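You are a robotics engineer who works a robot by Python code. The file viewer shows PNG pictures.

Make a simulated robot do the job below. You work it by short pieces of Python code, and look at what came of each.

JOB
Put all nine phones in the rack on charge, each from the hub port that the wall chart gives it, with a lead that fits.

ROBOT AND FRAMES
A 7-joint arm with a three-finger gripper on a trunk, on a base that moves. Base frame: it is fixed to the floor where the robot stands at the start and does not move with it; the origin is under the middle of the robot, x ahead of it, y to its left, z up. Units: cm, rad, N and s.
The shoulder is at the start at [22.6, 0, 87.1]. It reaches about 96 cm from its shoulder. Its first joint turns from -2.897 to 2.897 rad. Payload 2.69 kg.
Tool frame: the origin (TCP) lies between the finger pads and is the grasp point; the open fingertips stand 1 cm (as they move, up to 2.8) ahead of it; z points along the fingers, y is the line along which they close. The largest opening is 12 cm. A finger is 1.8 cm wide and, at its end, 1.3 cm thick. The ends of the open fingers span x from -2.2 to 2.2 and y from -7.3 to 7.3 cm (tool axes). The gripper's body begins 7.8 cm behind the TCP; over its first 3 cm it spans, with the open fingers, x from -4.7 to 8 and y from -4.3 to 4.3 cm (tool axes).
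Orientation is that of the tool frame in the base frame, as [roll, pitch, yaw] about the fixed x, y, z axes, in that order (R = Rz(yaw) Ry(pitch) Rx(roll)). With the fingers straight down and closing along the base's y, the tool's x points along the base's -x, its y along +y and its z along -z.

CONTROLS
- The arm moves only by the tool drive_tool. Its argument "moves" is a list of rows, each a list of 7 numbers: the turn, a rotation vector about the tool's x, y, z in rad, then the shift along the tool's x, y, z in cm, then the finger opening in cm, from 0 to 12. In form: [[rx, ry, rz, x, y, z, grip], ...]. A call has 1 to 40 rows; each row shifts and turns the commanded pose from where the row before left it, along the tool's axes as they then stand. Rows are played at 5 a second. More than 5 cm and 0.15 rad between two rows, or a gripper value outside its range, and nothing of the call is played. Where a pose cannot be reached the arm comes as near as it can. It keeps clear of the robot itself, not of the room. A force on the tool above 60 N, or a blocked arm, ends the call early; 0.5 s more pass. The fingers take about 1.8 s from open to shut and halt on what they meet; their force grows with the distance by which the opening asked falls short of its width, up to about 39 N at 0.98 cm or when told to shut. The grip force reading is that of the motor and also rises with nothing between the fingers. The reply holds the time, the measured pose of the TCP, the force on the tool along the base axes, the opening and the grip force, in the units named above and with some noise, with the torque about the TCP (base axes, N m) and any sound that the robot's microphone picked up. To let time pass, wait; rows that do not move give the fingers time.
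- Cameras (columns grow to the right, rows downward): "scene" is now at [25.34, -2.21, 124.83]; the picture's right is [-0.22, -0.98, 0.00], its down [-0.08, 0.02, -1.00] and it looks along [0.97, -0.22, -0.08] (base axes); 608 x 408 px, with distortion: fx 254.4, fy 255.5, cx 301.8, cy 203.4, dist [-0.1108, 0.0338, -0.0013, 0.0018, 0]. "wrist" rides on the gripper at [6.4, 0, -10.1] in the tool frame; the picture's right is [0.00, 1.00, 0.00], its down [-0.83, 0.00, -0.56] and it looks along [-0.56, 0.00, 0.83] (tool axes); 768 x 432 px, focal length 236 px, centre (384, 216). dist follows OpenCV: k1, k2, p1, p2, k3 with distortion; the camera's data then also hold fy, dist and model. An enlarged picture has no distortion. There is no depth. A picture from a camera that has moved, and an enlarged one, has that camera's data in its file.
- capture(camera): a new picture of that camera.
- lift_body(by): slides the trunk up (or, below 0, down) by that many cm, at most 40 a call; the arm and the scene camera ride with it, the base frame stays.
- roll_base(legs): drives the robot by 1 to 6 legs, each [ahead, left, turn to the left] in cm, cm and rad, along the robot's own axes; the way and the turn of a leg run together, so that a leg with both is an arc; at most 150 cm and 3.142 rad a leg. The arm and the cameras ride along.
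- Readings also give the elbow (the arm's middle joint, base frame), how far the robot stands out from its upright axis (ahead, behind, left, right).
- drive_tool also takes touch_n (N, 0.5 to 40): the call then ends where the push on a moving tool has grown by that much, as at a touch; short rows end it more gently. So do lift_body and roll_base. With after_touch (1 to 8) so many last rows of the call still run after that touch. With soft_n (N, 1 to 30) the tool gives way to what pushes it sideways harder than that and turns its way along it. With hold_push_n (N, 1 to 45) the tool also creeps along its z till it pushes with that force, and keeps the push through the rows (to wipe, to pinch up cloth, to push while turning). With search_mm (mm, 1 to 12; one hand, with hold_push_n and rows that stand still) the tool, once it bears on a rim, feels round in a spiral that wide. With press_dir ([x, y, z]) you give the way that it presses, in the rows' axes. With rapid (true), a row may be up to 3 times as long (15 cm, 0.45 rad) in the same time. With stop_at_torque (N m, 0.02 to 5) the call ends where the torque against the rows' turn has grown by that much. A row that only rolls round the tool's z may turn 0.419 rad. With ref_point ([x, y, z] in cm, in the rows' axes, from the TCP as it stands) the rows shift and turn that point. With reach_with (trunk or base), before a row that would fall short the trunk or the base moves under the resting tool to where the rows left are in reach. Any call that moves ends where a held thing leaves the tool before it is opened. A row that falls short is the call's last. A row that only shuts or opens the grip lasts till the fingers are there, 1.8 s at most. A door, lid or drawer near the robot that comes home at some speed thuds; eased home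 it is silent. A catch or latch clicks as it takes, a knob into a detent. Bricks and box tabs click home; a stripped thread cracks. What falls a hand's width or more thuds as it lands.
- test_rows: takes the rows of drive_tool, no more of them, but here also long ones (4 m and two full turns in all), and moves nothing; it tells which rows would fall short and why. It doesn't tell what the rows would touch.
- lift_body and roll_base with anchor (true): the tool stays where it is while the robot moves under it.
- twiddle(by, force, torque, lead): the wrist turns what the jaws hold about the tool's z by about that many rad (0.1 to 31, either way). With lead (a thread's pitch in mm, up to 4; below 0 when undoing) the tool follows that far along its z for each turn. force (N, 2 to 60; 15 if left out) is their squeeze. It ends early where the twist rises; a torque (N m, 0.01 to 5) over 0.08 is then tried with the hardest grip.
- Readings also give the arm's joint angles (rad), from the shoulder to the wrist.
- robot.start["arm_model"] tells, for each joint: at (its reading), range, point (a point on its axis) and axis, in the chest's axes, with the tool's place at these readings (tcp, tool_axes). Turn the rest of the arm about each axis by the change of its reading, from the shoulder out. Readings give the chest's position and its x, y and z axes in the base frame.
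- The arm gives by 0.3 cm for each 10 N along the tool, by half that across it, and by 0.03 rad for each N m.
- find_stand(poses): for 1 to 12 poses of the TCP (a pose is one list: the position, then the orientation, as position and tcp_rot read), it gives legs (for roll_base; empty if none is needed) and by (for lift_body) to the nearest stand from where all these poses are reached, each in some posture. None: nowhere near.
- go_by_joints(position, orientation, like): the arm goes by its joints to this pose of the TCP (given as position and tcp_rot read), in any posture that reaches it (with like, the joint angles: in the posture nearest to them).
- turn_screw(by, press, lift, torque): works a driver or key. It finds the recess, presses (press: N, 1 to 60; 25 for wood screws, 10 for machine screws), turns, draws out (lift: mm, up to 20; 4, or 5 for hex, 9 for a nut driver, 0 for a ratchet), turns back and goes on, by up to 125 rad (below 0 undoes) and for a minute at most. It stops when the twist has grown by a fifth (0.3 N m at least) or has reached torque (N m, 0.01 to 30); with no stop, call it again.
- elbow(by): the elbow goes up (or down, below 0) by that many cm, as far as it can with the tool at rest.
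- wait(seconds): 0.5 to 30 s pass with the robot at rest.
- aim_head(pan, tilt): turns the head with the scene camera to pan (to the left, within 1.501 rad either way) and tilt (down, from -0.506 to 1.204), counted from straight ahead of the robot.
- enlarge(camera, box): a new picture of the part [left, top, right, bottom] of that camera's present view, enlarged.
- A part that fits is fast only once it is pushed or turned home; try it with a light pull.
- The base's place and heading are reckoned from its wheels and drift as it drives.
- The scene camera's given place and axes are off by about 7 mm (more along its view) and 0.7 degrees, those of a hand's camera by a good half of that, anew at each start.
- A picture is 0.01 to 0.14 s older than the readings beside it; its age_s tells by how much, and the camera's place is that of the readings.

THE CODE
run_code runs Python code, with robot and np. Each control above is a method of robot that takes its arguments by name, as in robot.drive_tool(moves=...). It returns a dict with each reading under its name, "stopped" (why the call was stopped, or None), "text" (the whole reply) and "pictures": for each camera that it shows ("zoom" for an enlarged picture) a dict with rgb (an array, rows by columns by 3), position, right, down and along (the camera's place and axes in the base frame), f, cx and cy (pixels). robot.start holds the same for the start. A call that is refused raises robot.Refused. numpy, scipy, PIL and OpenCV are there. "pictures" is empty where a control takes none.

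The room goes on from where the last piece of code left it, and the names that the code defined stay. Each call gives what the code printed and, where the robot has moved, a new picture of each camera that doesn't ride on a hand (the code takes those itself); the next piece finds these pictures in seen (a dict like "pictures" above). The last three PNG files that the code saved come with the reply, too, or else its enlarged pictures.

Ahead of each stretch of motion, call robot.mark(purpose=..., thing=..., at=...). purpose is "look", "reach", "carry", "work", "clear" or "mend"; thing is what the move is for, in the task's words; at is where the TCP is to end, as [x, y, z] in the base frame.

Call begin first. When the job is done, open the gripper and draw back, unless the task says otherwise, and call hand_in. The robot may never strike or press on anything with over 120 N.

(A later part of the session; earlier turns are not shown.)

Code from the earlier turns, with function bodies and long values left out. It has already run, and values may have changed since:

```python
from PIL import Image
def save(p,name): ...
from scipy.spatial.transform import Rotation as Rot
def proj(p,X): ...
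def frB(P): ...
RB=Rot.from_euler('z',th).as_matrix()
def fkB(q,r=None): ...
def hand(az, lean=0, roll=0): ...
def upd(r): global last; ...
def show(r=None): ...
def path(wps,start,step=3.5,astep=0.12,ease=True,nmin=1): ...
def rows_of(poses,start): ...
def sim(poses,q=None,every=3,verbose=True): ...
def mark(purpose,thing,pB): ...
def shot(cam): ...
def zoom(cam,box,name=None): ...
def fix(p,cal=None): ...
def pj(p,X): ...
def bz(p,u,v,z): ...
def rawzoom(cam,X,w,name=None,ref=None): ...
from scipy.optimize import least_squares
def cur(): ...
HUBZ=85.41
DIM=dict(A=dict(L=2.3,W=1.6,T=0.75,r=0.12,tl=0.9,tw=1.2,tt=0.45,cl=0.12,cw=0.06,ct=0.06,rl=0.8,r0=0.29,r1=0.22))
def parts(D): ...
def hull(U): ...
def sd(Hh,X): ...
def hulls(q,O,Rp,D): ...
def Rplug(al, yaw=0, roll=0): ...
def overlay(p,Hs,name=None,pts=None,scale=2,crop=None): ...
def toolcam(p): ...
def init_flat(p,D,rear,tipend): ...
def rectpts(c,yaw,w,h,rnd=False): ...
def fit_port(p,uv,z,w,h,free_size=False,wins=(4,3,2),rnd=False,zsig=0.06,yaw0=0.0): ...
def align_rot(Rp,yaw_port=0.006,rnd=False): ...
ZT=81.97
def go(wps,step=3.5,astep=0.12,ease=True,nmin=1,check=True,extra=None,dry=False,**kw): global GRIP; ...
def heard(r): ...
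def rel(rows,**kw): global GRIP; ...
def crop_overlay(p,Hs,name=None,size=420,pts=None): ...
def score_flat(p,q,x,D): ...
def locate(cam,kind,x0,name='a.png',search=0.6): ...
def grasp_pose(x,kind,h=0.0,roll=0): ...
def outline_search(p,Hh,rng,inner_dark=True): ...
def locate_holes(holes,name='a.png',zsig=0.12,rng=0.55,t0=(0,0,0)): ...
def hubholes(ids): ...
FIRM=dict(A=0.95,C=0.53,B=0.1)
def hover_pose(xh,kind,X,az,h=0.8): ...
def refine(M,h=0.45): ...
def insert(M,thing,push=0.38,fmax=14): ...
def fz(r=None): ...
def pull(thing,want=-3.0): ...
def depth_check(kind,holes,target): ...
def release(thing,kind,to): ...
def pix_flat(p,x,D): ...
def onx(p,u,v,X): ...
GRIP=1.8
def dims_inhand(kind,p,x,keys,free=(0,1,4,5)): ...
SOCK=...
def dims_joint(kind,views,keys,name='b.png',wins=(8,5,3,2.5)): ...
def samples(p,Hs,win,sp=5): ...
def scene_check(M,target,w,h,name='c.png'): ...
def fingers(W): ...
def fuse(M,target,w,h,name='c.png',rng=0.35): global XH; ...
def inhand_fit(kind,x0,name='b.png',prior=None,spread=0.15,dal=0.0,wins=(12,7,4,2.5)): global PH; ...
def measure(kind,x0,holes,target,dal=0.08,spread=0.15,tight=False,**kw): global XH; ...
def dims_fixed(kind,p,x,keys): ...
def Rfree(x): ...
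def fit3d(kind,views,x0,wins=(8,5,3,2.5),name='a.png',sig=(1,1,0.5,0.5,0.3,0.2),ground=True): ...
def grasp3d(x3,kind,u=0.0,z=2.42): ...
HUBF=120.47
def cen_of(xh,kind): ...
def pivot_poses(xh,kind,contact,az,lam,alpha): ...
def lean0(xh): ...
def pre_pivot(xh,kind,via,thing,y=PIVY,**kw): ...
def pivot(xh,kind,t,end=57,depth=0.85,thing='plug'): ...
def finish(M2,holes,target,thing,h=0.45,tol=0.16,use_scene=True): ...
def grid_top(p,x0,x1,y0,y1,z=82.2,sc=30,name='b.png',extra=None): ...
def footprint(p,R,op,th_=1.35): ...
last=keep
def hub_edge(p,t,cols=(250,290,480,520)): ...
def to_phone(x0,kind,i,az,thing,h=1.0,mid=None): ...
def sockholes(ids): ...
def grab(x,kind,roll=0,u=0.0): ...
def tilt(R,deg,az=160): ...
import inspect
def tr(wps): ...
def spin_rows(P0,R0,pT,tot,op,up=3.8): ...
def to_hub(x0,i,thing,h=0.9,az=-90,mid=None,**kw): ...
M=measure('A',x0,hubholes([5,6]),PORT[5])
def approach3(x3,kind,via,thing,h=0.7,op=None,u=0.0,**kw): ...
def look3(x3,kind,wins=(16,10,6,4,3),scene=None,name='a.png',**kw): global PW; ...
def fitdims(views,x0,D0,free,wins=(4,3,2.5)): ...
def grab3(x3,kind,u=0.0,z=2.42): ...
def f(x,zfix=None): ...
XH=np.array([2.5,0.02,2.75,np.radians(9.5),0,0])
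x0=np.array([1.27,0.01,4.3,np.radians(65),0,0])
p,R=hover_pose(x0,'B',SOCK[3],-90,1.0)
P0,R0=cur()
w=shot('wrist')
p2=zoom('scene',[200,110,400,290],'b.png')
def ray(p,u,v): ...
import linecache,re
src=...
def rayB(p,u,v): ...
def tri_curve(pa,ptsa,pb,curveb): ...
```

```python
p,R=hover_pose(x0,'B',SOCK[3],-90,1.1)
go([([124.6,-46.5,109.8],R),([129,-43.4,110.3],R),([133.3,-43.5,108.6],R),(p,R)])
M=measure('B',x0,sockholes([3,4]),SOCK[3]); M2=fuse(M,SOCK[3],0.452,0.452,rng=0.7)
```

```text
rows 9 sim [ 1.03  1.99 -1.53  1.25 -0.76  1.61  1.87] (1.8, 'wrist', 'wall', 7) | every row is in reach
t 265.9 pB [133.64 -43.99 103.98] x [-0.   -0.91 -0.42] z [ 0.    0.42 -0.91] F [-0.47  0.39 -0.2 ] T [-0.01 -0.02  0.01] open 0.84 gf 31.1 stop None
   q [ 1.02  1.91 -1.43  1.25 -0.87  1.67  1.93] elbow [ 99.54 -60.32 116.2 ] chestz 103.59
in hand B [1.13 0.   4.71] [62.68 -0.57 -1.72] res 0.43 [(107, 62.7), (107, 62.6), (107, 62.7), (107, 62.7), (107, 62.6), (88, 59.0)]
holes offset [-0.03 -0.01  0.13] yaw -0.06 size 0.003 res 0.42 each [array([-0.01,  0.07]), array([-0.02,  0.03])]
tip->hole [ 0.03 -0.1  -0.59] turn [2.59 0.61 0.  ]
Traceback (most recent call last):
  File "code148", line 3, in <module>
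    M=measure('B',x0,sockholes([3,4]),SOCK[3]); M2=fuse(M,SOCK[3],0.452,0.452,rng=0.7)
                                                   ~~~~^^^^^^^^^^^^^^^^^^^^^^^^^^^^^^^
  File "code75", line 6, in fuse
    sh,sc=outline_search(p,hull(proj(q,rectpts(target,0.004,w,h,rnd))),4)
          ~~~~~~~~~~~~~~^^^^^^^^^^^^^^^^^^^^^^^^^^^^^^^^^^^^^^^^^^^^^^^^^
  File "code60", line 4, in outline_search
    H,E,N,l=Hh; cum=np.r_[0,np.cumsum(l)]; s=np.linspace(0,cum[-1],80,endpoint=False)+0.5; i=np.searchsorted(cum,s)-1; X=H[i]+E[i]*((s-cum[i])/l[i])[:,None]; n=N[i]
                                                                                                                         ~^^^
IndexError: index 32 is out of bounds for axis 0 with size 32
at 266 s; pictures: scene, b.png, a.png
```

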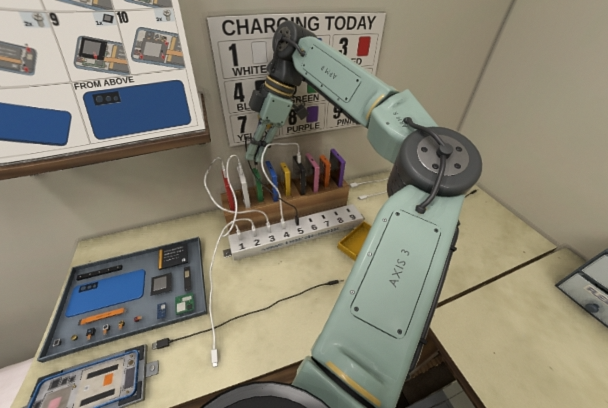

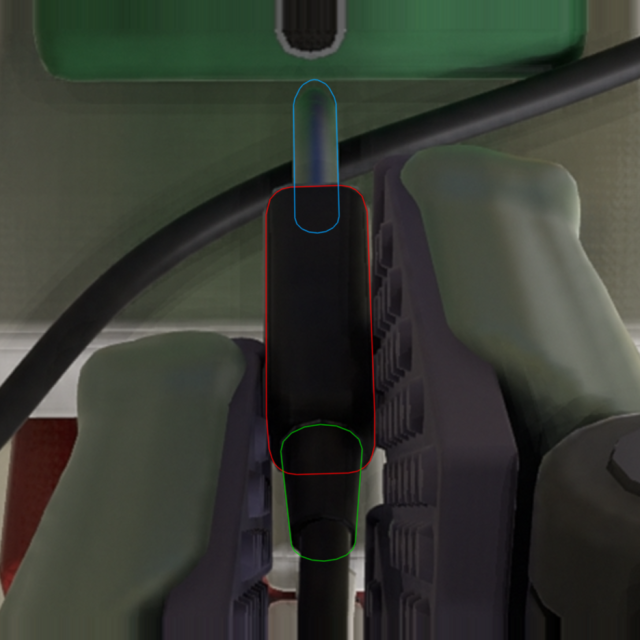

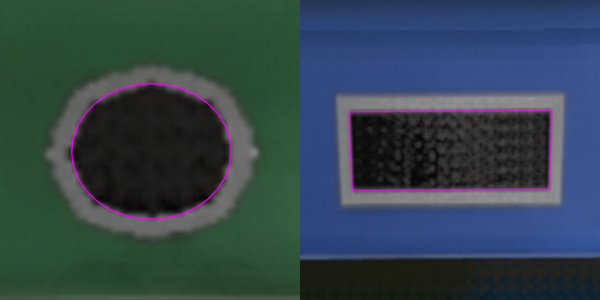

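```python
src=inspect.getsource(outline_search); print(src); exec(src.replace('endpoint=False)+0.5','endpoint=False)+1e-3'),globals())
M2=fuse(M,SOCK[3],0.452,0.452,rng=0.8)
save(shot('wrist'),'a.png'); Image.fromarray(np.clip(PH['rgb'][:,314:454].astype(float)**0.7*7,0,255).astype(np.uint8)).resize((420,1296),Image.LANCZOS).save('b.png')
```

```text
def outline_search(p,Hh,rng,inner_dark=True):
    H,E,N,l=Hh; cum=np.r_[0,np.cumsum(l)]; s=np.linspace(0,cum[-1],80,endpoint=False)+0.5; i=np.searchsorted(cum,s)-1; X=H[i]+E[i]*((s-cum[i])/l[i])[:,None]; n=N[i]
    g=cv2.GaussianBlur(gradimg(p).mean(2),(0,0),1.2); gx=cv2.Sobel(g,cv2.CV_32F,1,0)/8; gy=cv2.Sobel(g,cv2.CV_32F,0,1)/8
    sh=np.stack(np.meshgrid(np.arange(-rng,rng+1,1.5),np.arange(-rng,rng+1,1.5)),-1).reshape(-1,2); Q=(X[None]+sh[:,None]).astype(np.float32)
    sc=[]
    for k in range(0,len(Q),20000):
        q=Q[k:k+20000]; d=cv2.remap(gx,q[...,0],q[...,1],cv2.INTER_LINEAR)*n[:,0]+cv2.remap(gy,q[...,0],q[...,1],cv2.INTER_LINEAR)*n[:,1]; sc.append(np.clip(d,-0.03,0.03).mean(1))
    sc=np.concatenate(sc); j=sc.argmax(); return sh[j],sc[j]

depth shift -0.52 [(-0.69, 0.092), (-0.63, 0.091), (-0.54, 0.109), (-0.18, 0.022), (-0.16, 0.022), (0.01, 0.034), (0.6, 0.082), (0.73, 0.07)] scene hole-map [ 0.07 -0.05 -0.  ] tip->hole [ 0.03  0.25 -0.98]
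at 266 s; pictures: c.png, a.png, b.png
```

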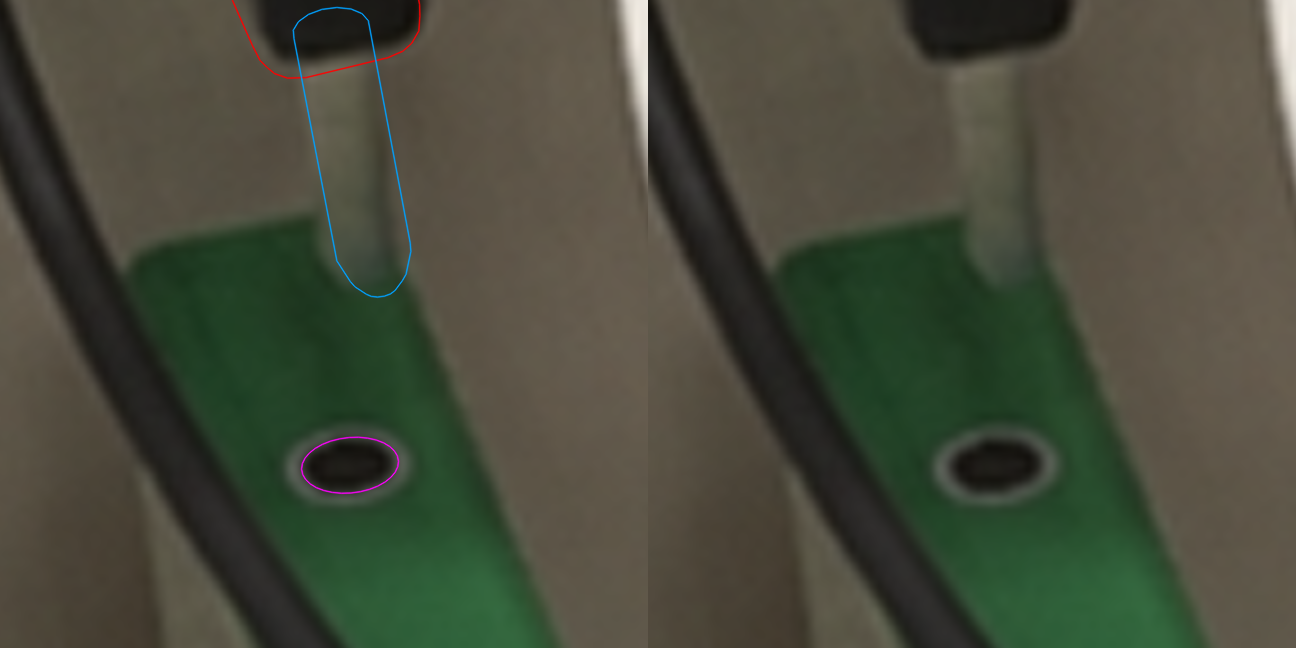

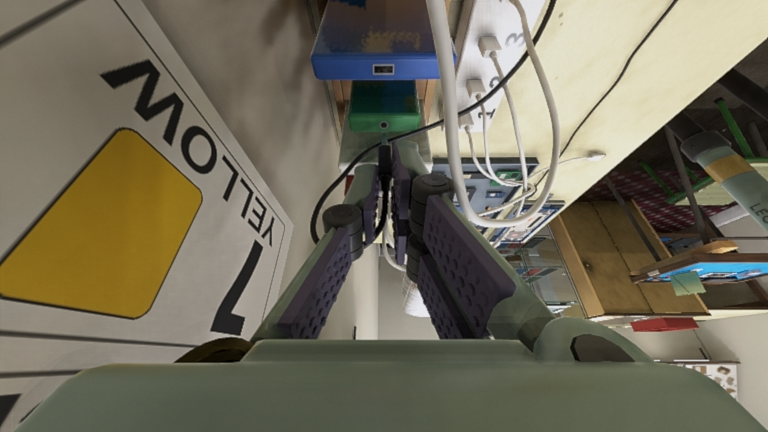

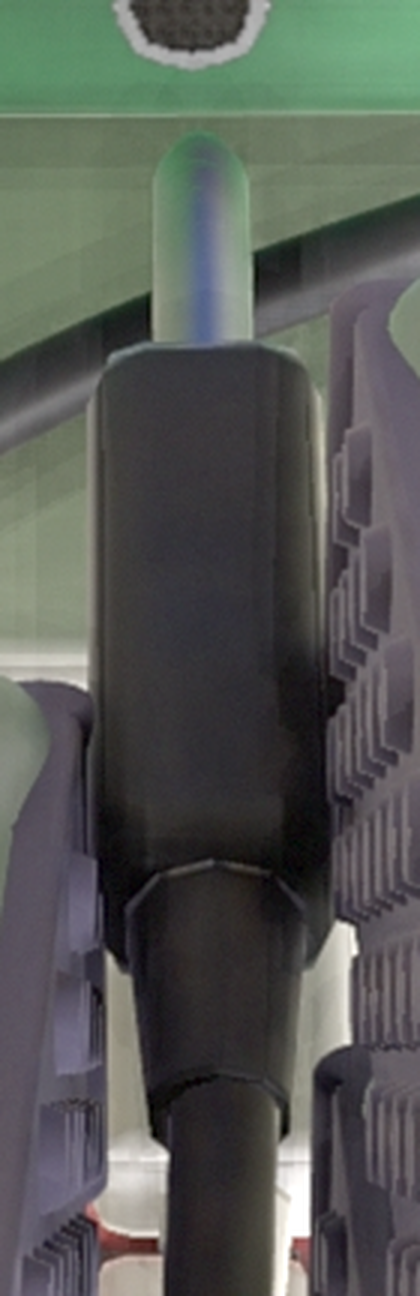

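```python
def joint(M,target,w,h,x0,name='c.png',wins=(5,3,2.5),ps=None):
    global XH,PS,BOX
    kind=M['kind']; D=DIM[kind]; target=np.array(target,float); rnd=kind=='B'; p=ps or rawzoom('scene',target+[0,0,0.5],100); PS=p; q=fix(p); P0,R0=M.get('pose') or cur()
    sh,sc=outline_search(p,hull(proj(q,rectpts(target,0.004,w,h,rnd))),4)
    Xs=fit_port(p,proj(q,target)+sh,target[2],w,h,wins=(1.5,1.2,1.2),rnd=rnd,zsig=0.001,yaw0=0.004)[0][:3]; off=Xs-M['X']
    front=R0[:,1]@(q['position']-P0)>0; F=fingers(D['W']); HF=[hull(proj(q,P0+off+V@R0.T)) for V in (F[:2] if front else F[2:])]; qw=toolcam(PH)
    def Dw(s):
        d=dict(D); d.update(W=D['W']-2*s,T=D['T']-2*s,L=D['L']-2*s*0.5,r0=D['r0']-s*0.5,r1=D['r1']-s*0.5); return d
    def HW(x): Rp=Rplug(*x[3:6]); H=hulls(qw,x[:3]-Rp[:,0]*x[6]*0.5,Rp,Dw(x[6])); H['tip']=hulls(qw,x[:3],Rp,D)['tip']; return H
    def HS(x): Rp=R0@Rplug(*x[3:6]); H=hulls(q,P0+off+R0@x[:3]-Rp[:,0]*x[7],Rp,Dw(x[7])); H['tip']=hulls(q,P0+off+R0@x[:3],Rp,D)['tip']; return H
    best=[]; d=x0[:3]-qw['position']; d/=np.linalg.norm(d)
    for s0 in (0,-0.2,0.2):
        x=np.r_[x0,0.012,0.03]; x[:3]+=s0*d; xp=np.r_[x0,0.012,0.03]; sig=np.array([0.3,0.06,0.3,0.08,0.03,0.02,0.012,0.02])
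        for win in wins:
            SW=samples(PH,HW(x),win*1.5); Hs=HS(x); SS=[]; up=proj(q,target+[0,0,1])-proj(q,target); up/=np.linalg.norm(up)
            for k,X,w_ in samples(p,Hs,win*0.5,sp=1.0):
                if k=='rel' or not len(X): continue
                ok=np.all([sd(hf,X)>1.5 for hf in HF],0)
                if k=='body': ok&=((X-proj(q,P0+off+R0@x[:3]))@up<p['f']/65*0.8)&(sd(Hs['tip'],X)>0.5)
                SS.append((k,X[ok],w_[ok]))
            def res(x):
                a,b=HW(x),HS(x); return np.concatenate([sd(a[k],X)*w_*0.7 for k,X,w_ in SW]+[sd(b[k],X)*w_*1.2 for k,X,w_ in SS if len(X)]+[(x-xp)/sig])
            s=least_squares(res,x,loss='soft_l1',f_scale=0.6,x_scale=0.01); x=s.x
        b=HS(x); a=HW(x); best.append((sum((w_*np.exp(-0.5*(sd(b[k],X)/0.5)**2)).sum() for k,X,w_ in SS if len(X))+sum((w_*np.exp(-0.5*(sd(a[k],X)/0.8)**2)).sum() for k,X,w_ in SW),x))
    for sc,x in best: print('  joint',round(sc),x[:3],np.degrees(x[3:6]),x[6:].round(3))
    x=max(best,key=lambda b:b[0])[1]; XH=x[:6].copy()
    Hs=HS(x); Hs['p']=hull(proj(q,rectpts(Xs,0.004,w,h,rnd))); u=proj(q,target+[0,0,1.2 if rnd else 0.6]); BOX=(int(u[0]-30),int(u[1]-40),int(u[0]+30),int(u[1]+32))
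    Image.fromarray(np.hstack([overlay(p,Hs,scale=9,crop=BOX),overlay(p,{},scale=9,crop=BOX),crop_overlay(PH,HW(x),size=648)])).save(name)
    Rp=R0@Rplug(*XH[3:]); M2=dict(M); M2['tip']=P0+R0@XH[:3]+Rp[:,0]*D['tl']; M2['Rw']=align_rot(Rp,0.004,rnd); M2['ray']=R0@d
    print('scene hole-map',Xs-target,'tip->hole',M2['X']-M2['tip'],'turn',np.degrees(Rot.from_matrix(M2['Rw']).as_rotvec())); return M2
M2=joint(M,SOCK[3],0.452,0.452,np.array([1.27,0.0,4.25,np.radians(66),0,0]))
```

```text
joint 155 [ 1.31 -0.    4.15] [67.19 -0.5  -0.96] [0.02 0.02]
  joint 151 [ 1.31 -0.    4.15] [67.25 -0.51 -0.7 ] [0.02 0.02]
  joint 154 [ 1.31 -0.    4.16] [66.88 -0.51 -1.05] [0.02 0.03]
scene hole-map [ 0.07 -0.04 -0.  ] tip->hole [ 0.03  0.18 -1.02] turn [-1.92  0.55  0.  ]
at 266 s; pictures: c.png
```

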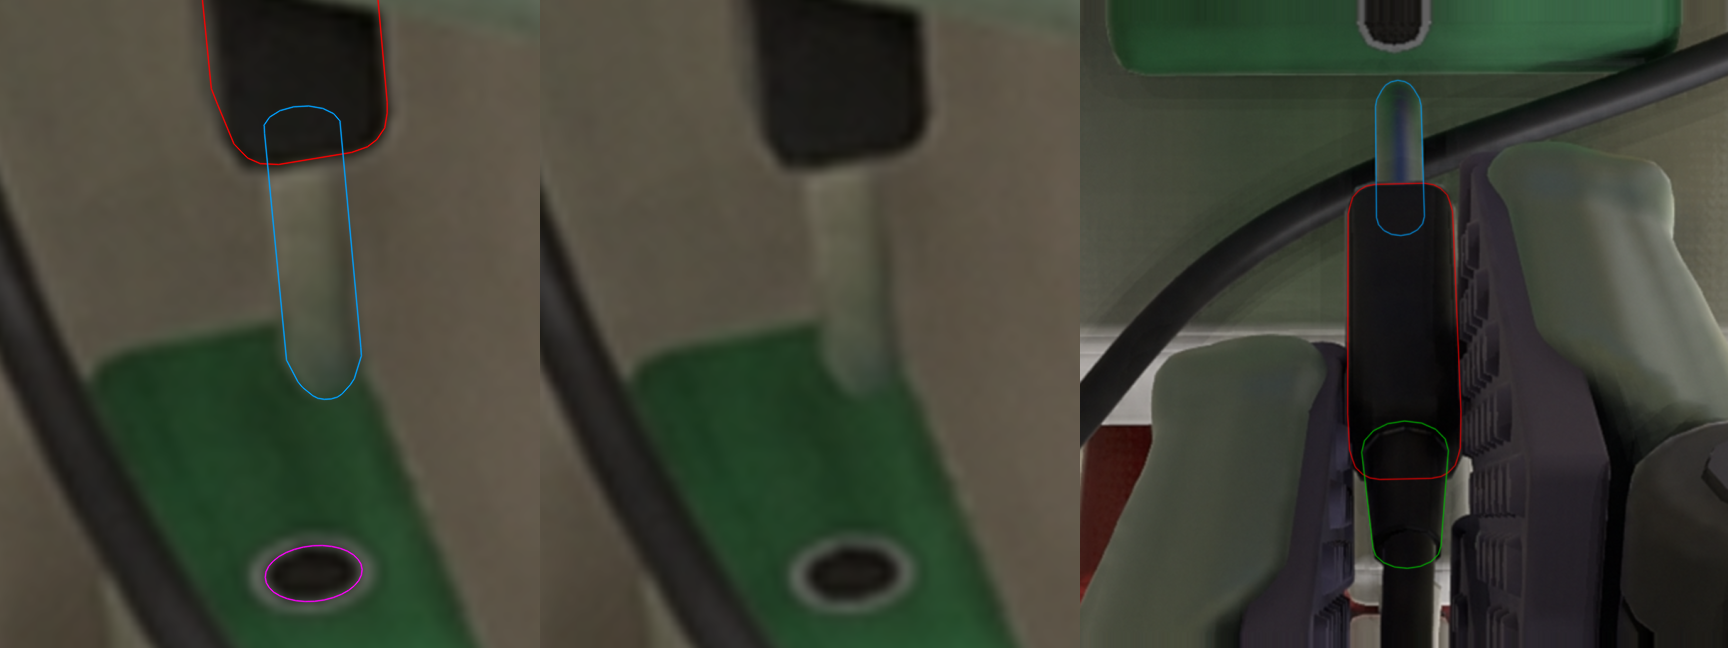

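```python
def measureB(x0,holes,target,**kw):
    global PH
    inhand_fit('B',x0,spread=0,wins=(4,3),prior=[0.04,0.03,0.04,0.01,0.01,0.01])
    t,yw,mid=locate_holes(holes,**kw); X=mid+t+Rot.from_euler('z',yw).apply(np.array(target)-mid)
    return joint(dict(X=X,kind='B',t=t,pose=cur()),target,0.452,0.452,np.array(x0))
mark('work','press the barrel plug into the green phone',cur()[0]+M2['X']-M2['tip']-[0,0,1.4])
refine(M2,0.35); M3=measureB(XH,sockholes([3,4]),SOCK[3])
```

```text
t 266.7 pB [133.87 -43.52 103.31] x [-0.   -0.92 -0.39] z [-0.01  0.39 -0.92] F [-0.21  0.24  0.4 ] T [-0.01 -0.03 -0.03] open 0.84 gf 31.5 stop None
   q [ 1.    1.92 -1.45  1.26 -0.88  1.67  1.94] elbow [ 99.57 -59.98 116.14] chestz 103.59
in hand B [1.14 0.   4.63] [65.52 -0.53 -0.04] res 0.5 [(102, 65.5)]
holes offset [0.04 0.15 0.02] yaw 0.09 size 0.002 res 0.34 each [array([0.04, 0.16]), array([0.04, 0.13])]
  joint 142 [ 1.31 -0.    4.15] [68.13 -0.49 -1.17] [0.02 0.02]
  joint 140 [ 1.31 -0.    4.15] [68.09 -0.51 -1.24] [0.02 0.02]
  joint 144 [ 1.3  -0.    4.15] [68.1  -0.49 -1.13] [0.02 0.02]
scene hole-map [ 0.07 -0.01 -0.  ] tip->hole [-0.08  0.02 -0.45] turn [-1.08  0.02  0.  ]
at 267 s; pictures: scene, b.png, a.png, c.png
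```

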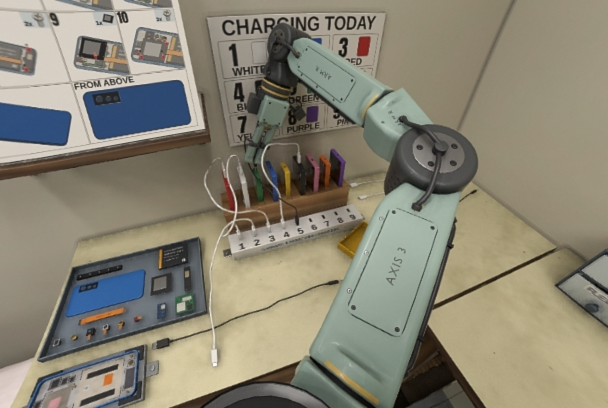

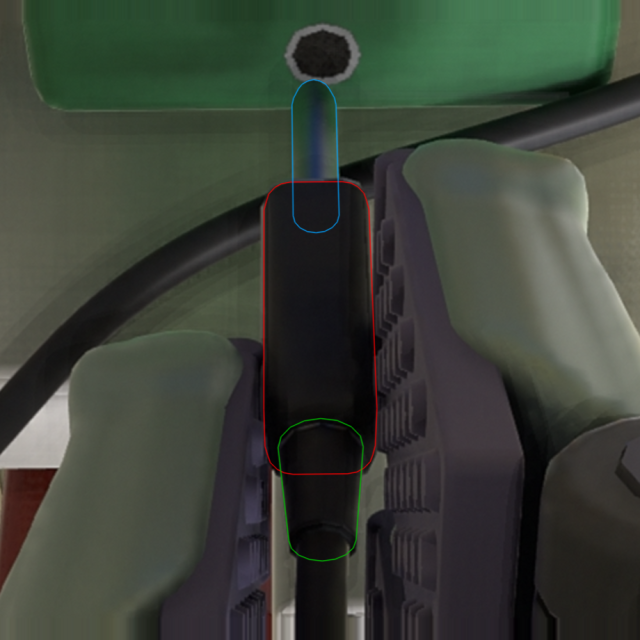

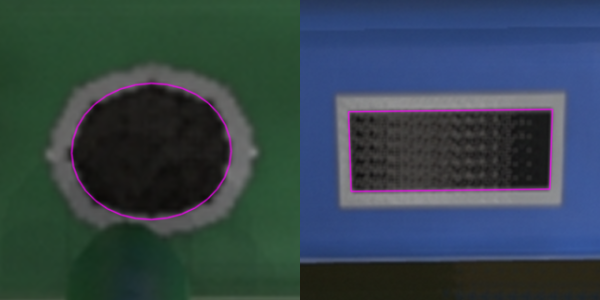

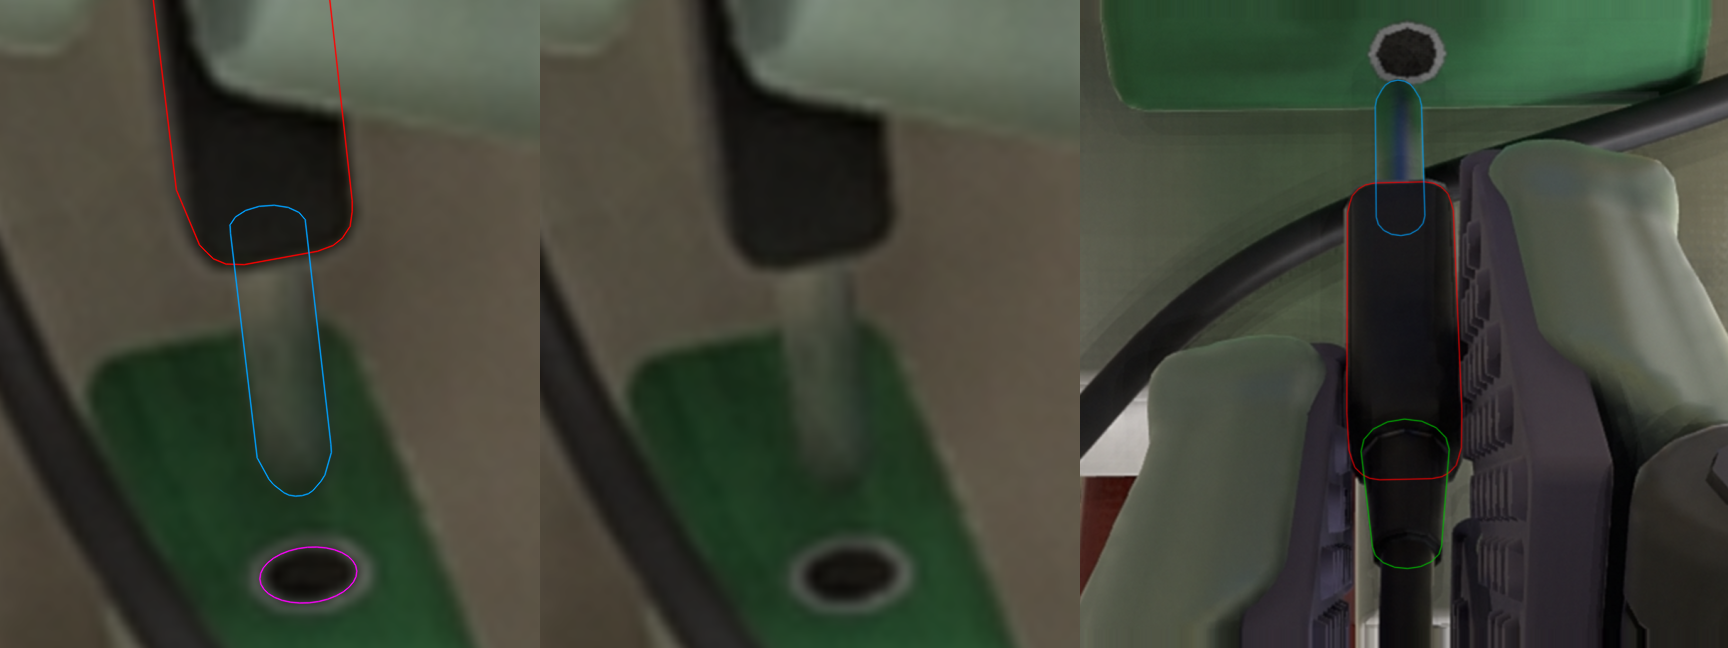

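```python
r=insert(M3,'barrel plug into the green phone',fmax=12)
if heard(r) and fz()[2]>3: pull('barrel plug',-4.5)
p2=zoom('scene',[200,110,400,290],'b.png'); zoom('wrist',[284,80,484,230],'a.png');
```

```text
t 269.5 pB [133.77 -43.53 101.47] x [-0.   -0.92 -0.39] z [-0.    0.39 -0.92] F [ 0.54 -0.67  9.3 ] T [-0.02 -0.03  0.01] open 0.84 gf 31.0 stop None
   q [ 1.02  1.89 -1.46  1.3  -0.9   1.63  1.94] elbow [ 99.46 -60.42 115.19] chestz 103.6
   ['heard: snap']
   ['heard: snap']
t 270.4 pB [133.64 -43.39 101.49] x [-0.   -0.92 -0.39] z [-0.01  0.39 -0.92] F [-0.25 -0.43  0.5 ] T [ 0.01 -0.03  0.04] open 0.84 gf 31.3 stop None
   q [ 1.02  1.9  -1.46  1.3  -0.9   1.63  1.94] elbow [ 99.3  -59.93 115.72] chestz 103.58
at 270 s; pictures: scene, b.png, a.png
```

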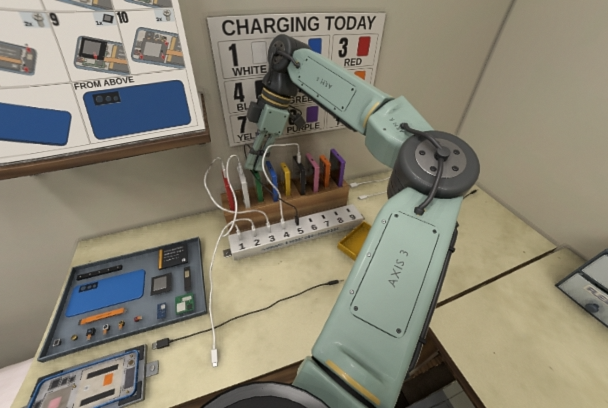

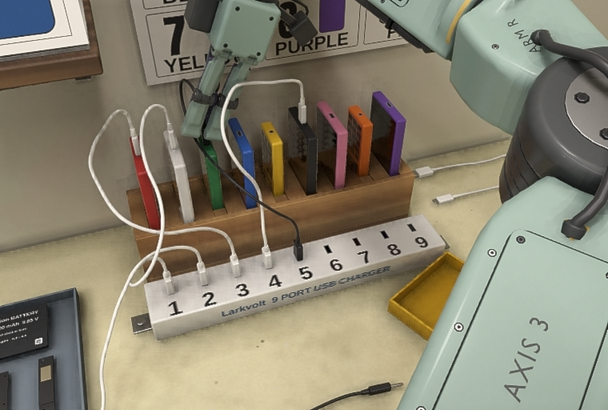

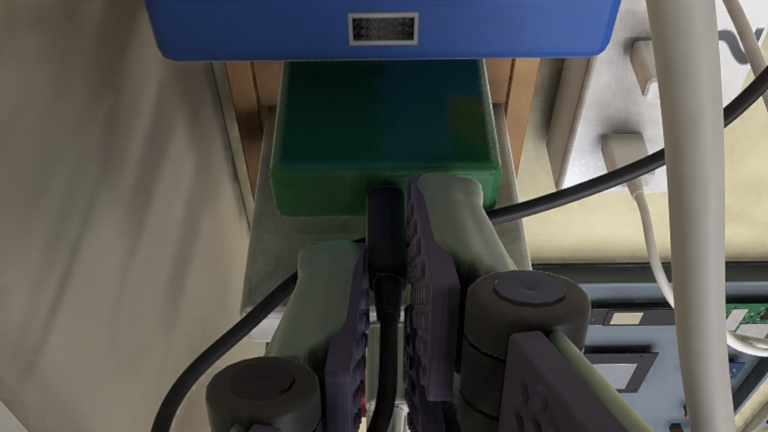

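```python
print(fz()); print(pull('barrel plug',-3.3))
s=shot('scene'); X=bz(s,214,355,ZT+0.4); print(X)
p=rawzoom('scene',X+[2,0,0],100,'b.png',ref=s)
```

```text
[-0.25 -0.43  0.5 ]
t 271.3 pB [133.64 -43.46 101.85] x [-0.01 -0.92 -0.39] z [-0.01  0.39 -0.92] F [-0.26  0.74 -1.1 ] T [-0.01 -0.   -0.02] open 0.84 gf 31.2 stop None
   q [ 1.02  1.9  -1.46  1.3  -0.9   1.64  1.94] elbow [ 99.66 -60.58 115.47] chestz 103.58
-1.1
[ 99.66 -25.68  82.37]
at 271 s; pictures: scene, b.png
```

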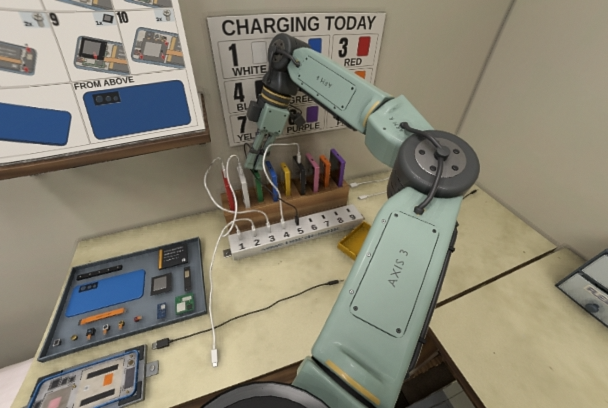

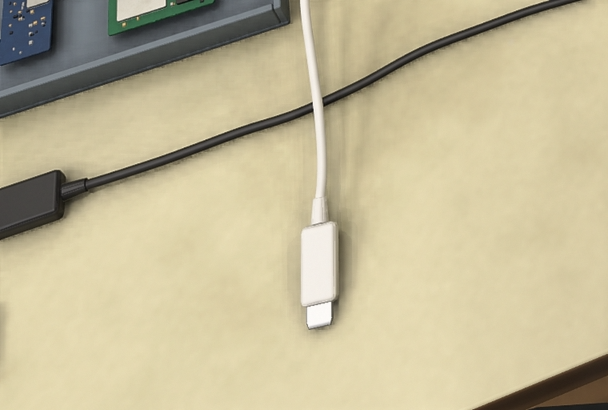

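```python
print(last['text'][:300]); zoom('wrist',[320,110,448,182],'a.png'); pz=rawzoom('scene',SOCK[3]+[0,0,0.5],100); q=fix(pz); u=proj(q,SOCK[3]+[0,0,0.5])
b=(int(u[0]-45),int(u[1]-45),int(u[0]+45),int(u[1]+45)); u0=proj(fix(PS),SOCK[3]+[0,0,0.5]); b0=(int(u0[0]-45),int(u0[1]-45),int(u0[0]+45),int(u0[1]+45))
Image.fromarray(np.hstack([overlay(PS,{},scale=7,crop=b0),overlay(pz,{},scale=7,crop=b)])).save('c.png')
```

```text
time: 271.3
position: [137.28, 30.75, 101.69]
tcp_rot: [3.129, 0.404, -1.045]
wrist_force: [-0.6, 0.5, -1.1]
mean force: [0.19, -0.04, -0.84]
torque: [-0.01, -0.01, -0.02]
opening: 0.84
grip_force: 31.2
joint angles: [1.019, 1.897, -1.457, 1.297, -0.895, 1.635, 1.943]
elbow: [116.62, -1.3, 115.47]
j
at 271 s; pictures: a.png, c.png
```

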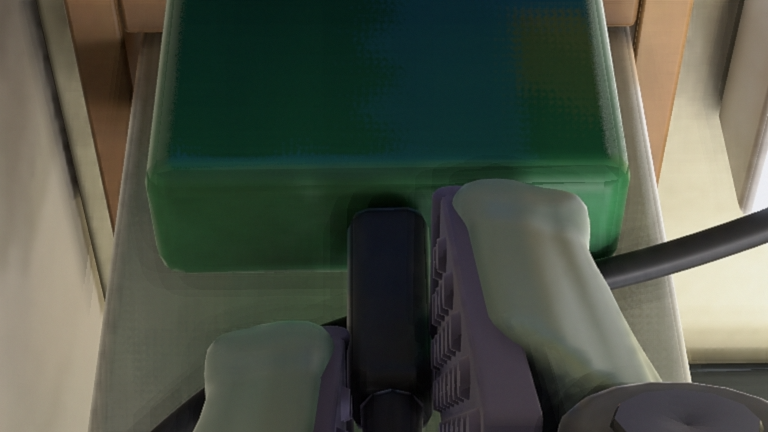

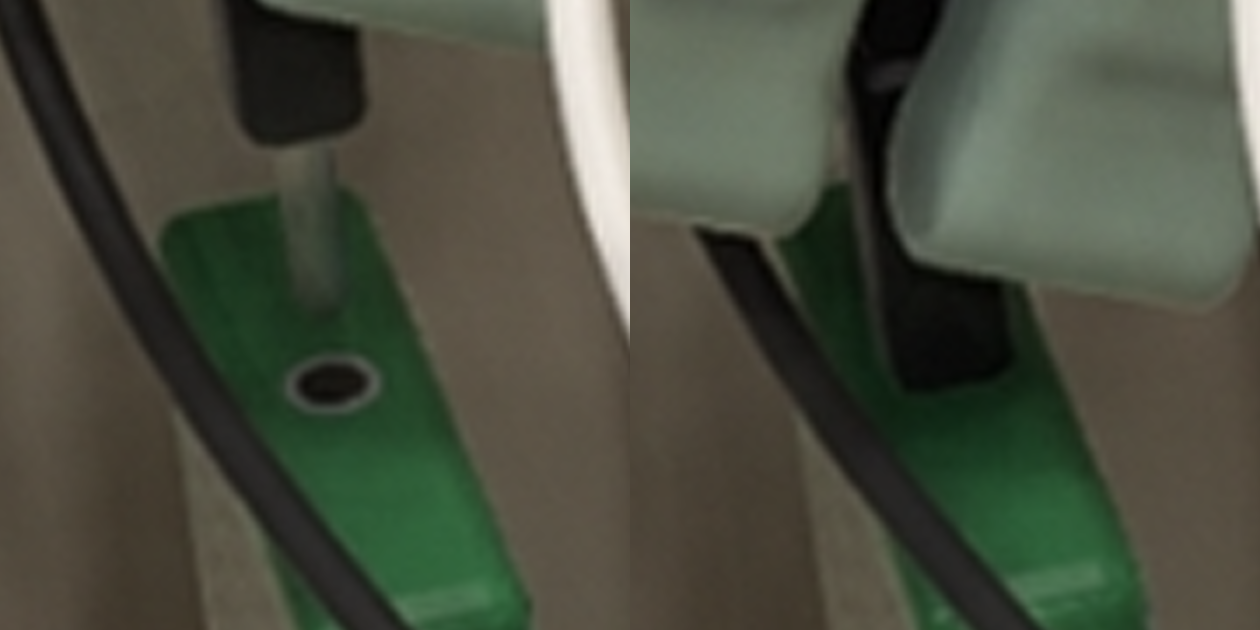

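```python
pa=zoom('scene',[180,190,290,265],'a.png'); w=shot('wrist'); save(w,'c.png'); pb=zoom('wrist',[440,90,640,240],'b.png')
xw=init_flat(p,DIM['C'],(319,198),(318,327)); xw,pp=locate('scene','C',xw,'d.png'); save(pa,'a.png'); save(pb,'b.png'); save(w,'c.png')
```

```text
scene C [ 98.29 -25.67] 176.1 res 0.48 scores [71, 71, 71, 71, 71, 71, 71]
at 271 s; pictures: a.png, b.png, c.png
```

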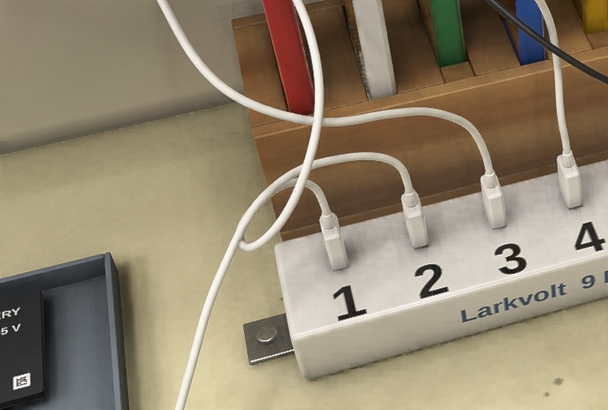

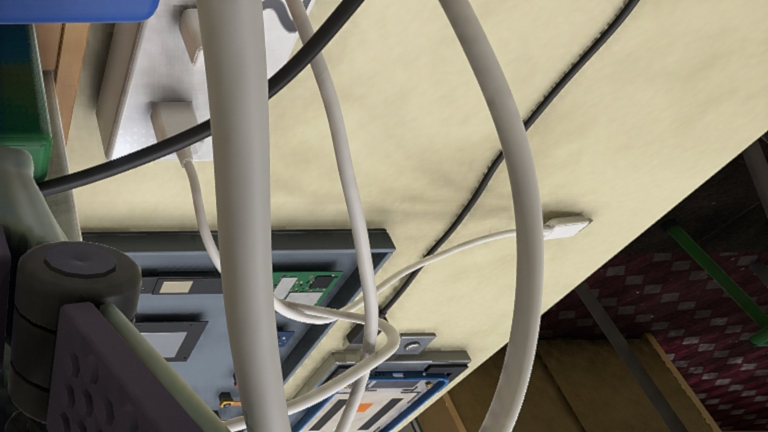

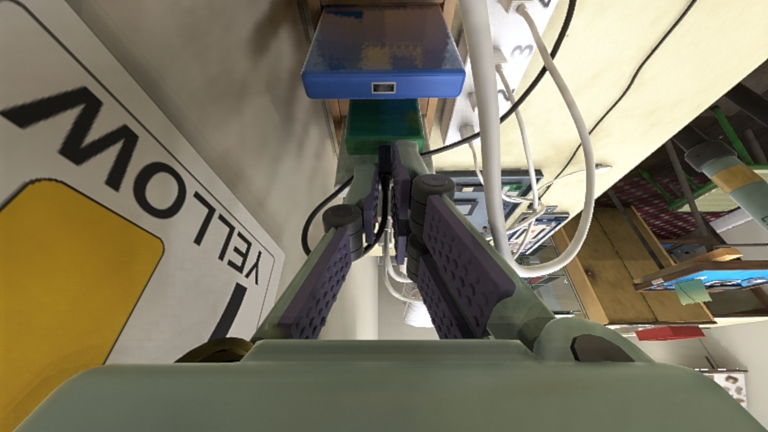

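```python
pg,Rg=grasp_pose(xw,'C'); print(pg)
def poseF(p,R): return [*map(float,frB(p)),*map(float,Rot.from_matrix(RB@R).as_euler('xyz'))]
print(robot.find_stand(poses=[poseF(pg,Rg),poseF(pg+[0,0,1],Rg)])['text'])
q0=np.array(last['joint angles'])
for dz in (6,9,12,15):
    # same arm posture as reaching a point dz higher with the trunk as it is
    P0,R0=cur(); W=[(P0-R0[:,2]*3.5+[0,0,0.5],R0,2.4),(np.array([132.5,-45.5,111]),hand(-88,20),2.4),(np.array([120,-47,112]),hand(-40,6),2.4),(np.array([108,-41,106]),hand(70),2.4),(pg+[0,0,dz+3],Rg,2.4),(pg+[0,0,dz],Rg,2.4)]
    ps=path(W,(P0,R0,0.15),6,0.25,False); q,wst=sim(ps,verbose=False); print(dz,q,wst,fkB(q)[2][3],robot.test_rows(moves=rows_of(ps,(P0,R0)))['text'][:200])
```

```text
[100.63 -25.83  84.82]
legs: []
by: -10.0
6 [ 0.84  1.36 -1.04  2.57 -1.2   2.01 -1.27] (1.8, 'wrist', 'wall', 0) [104.74 -57.86  97.97] would fall short: row 21 (row 21: joint 4 at its end (1 is at the shoulder); short by 3.9 cm and 0.105 rad; the last pose is in reach with the trunk moved by -5.0 cm; with reach_with the robot looks f
9 [ 0.82  1.43 -0.95  2.57 -1.09  2.01 -1.25] (1.8, 'wrist', 'wall', 0) [105.47 -57.56 100.68] would fall short: row 21 (row 21: joint 4 at its end (1 is at the shoulder); short by 0.8 cm and 0.017 rad; the last pose is in reach with the trunk moved by -5.0 cm; with reach_with the robot looks f
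12 [ 0.8   1.5  -0.87  2.53 -1.    2.01 -1.25] (1.8, 'wrist', 'wall', 0) [105.8  -57.37 103.42] every row is in reach
15 [ 0.8   1.58 -0.81  2.48 -0.92  2.01 -1.25] (1.8, 'wrist', 'wall', 0) [105.77 -57.26 106.22] every row is in reach
at 271 s; pictures: scene
```

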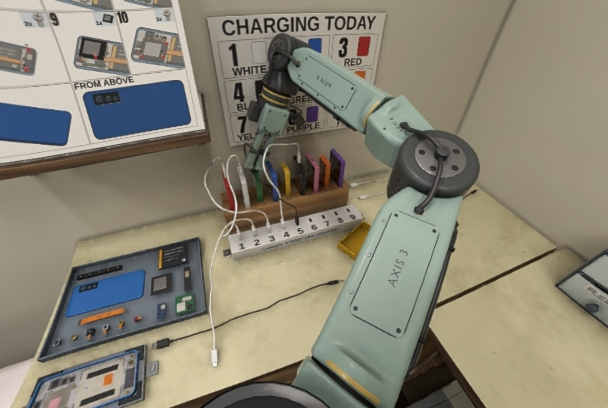

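```python
def release(thing,kind,to,down=0.06):
    P0,R0=cur(); mark('clear',thing,to); op=DIM[kind]['W']+1.3
    rows=[[0,0,0,*(R0.T@np.array([0,0,-down+0.05])),GRIP]] if down>0.1 else []
    rel(rows+[[0,0,0,*(R0.T@np.array([0,0,-min(down,0.06)])),op],[0,0,0,0,0,0,op]])
    P0,R0=cur(); return [(P0-R0[:,2]*3.5+[0,0,0.5],R0)]
via=release('barrel plug in the green phone','B',[132.5,-46,111],down=0.25)
mark('reach','small plug of the port 2 lead',pg)
go(via+[([132.8,-46,110.5],hand(-88,20)),([121,-48,112.5],hand(-42,6),2.6),([109,-42,107.5],hand(65)),([102,-29,101.5],hand(155)),(pg+[0,0,13.9],Rg)],astep=0.14)
p2=zoom('scene',[200,110,400,290],'b.png')
```

```text
t 272.2 pB [133.77 -43.57 101.44] x [-0.   -0.92 -0.39] z [-0.01  0.39 -0.92] F [-0.38 -0.24  0.4 ] T [ 0.02 -0.    0.01] open 2.13 gf 0.3 stop None
   q [ 1.02  1.89 -1.46  1.29 -0.9   1.63  1.94] elbow [ 99.61 -60.56 115.19] chestz 103.59
rows 38 sim [ 0.8   1.56 -0.83  2.5  -0.95  2.   -1.25] (1.5, 'wrist', 'wall', 0) | every row is in reach
t 280.3 pB [100.55 -25.48  98.83] x [-1.    0.07 -0.  ] z [ 0. -0. -1.] F [-0.36  0.56  0.5 ] T [-0.01 -0.   -0.02] open 2.48 gf 0.1 stop None
   q [ 0.98  1.78 -0.92  2.5  -0.92  1.76 -1.42] elbow [100.28 -60.45 113.28] chestz 103.62
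at 280 s; pictures: scene, b.png
```

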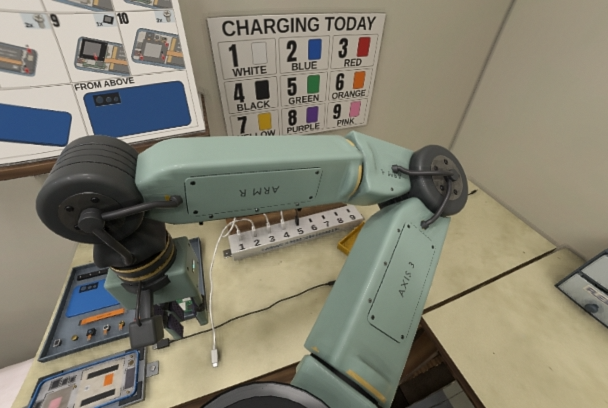

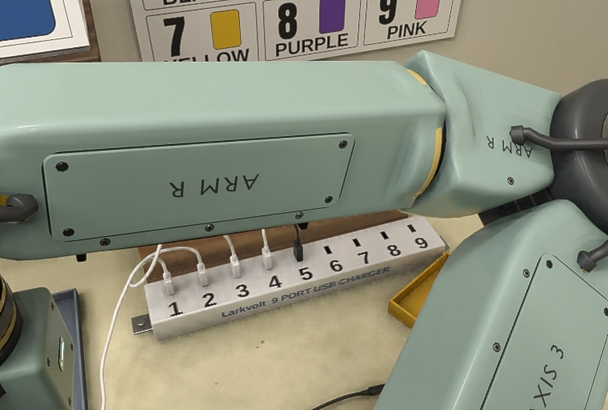

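```python
r=upd(robot.lift_body(by=-13.2)); show(r)
xw,pw=locate('wrist','C',xw,'a.png'); x3=fit3d('C',[(pw,np.zeros(3))],[xw[0],xw[1],ZT+0.36,xw[2],0.03,0],name='b.png')
```

```text
t 282.4 pB [100.69 -25.58  85.62] x [-1.    0.07 -0.  ] z [ 0. -0. -1.] F [-0.24 -0.21  0.1 ] T [0.02 0.01 0.03] open 2.48 gf 0.1 stop None
   q [ 0.99  1.79 -0.92  2.5  -0.91  1.76 -1.43] elbow [ 99.85 -60.71 100.47] chestz 90.52
wrist C [ 98.44 -25.59] 173.2 res 0.66 scores [136, 135, 135, 135, 92, 91, 59]
3d [ 98.42 -25.58  82.29] [172.42  13.31   2.66] 0.32
at 282 s; pictures: scene, a.png, b.png
```

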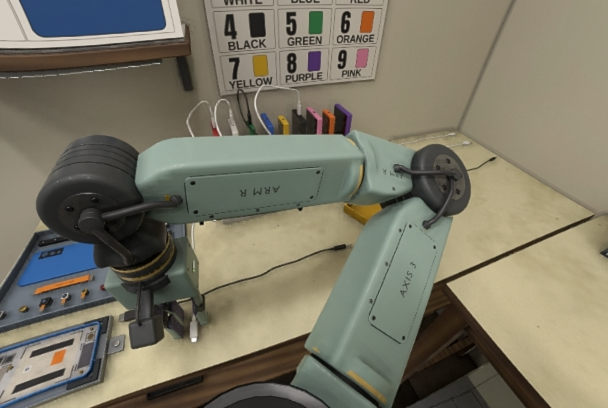

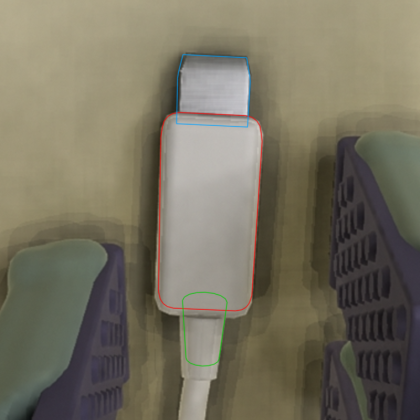

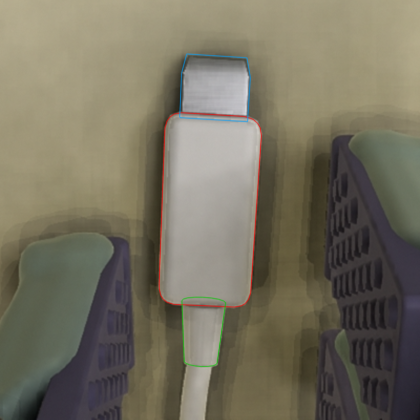

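```python
xe=grab3(x3,'C'); XH=inhand_fit('C',xe,dal=0.06)
```

```text
corr [-0.02 -0.3   0.46] [-0.    0.    3.51]
t 284.2 pB [100.74 -25.84  85.12] x [-0.99  0.13  0.  ] z [-0. -0. -1.] F [-0.26  0.15 -0.3 ] T [-0.02 -0.03 -0.01] open 1.2 gf 7.0 stop None
   q [ 1.    1.79 -0.93  2.5  -0.92  1.75 -1.39] elbow [ 99.48 -61.26 100.52] chestz 90.51
expected [2.3  0.   2.87 0.23 0.   0.  ]
in hand C [2.33 0.01 3.11] [26.83 -0.    0.31] res 0.34 [(129, 26.8), (129, 26.8), (129, 26.8), (129, 26.8), (129, 26.8), (129, 26.9)]
at 284 s; pictures: scene, b.png
```

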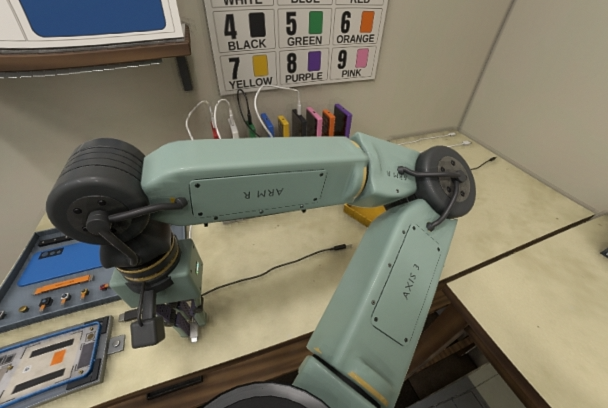

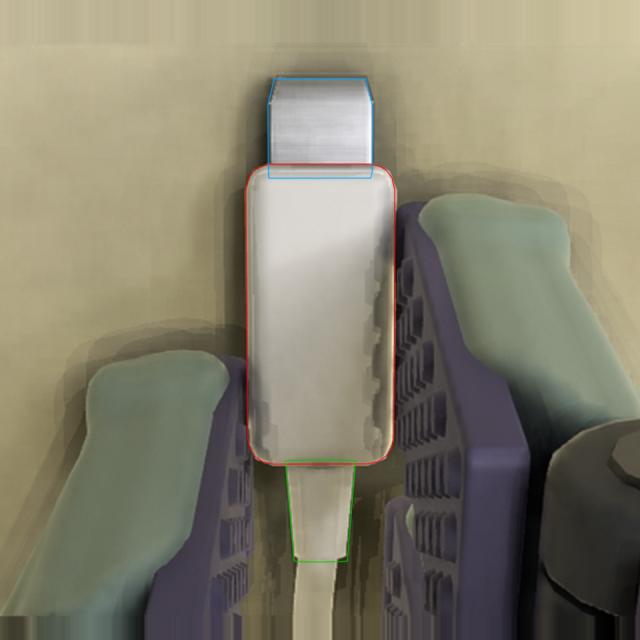

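```python
XH=inhand_fit('C',xe,prior=[0.3,0.05,0.02,0.02,0.02,0.012],spread=0)
print(robot.start.get('text','')[:0])
p,R=pivot_poses(XH,'C',[HUBF,-50,HUBZ-0.85],0,[lean0(XH)],[np.degrees(XH[3])])[0]; mark('carry','small plug to the blue phone',p)
r=upd(robot.lift_body(by=13.0)); show(r); heard(r)
p2=zoom('scene',[100,150,400,380],'a.png')
```

```text
in hand C [2.33 0.01 3.11] [26.94 -0.    0.35] res 0.36 [(128, 26.9)]

t 286.5 pB [100.66 -25.88  98.12] x [-0.99  0.13  0.  ] z [-0. -0. -1.] F [ 0.07 -0.27  0.2 ] T [-0.01  0.03  0.  ] open 1.2 gf 7.0 stop None
   q [ 1.01  1.79 -0.93  2.5  -0.91  1.75 -1.4 ] elbow [ 99.72 -61.06 113.32] chestz 103.36
at 287 s; pictures: scene, b.png, a.png
```

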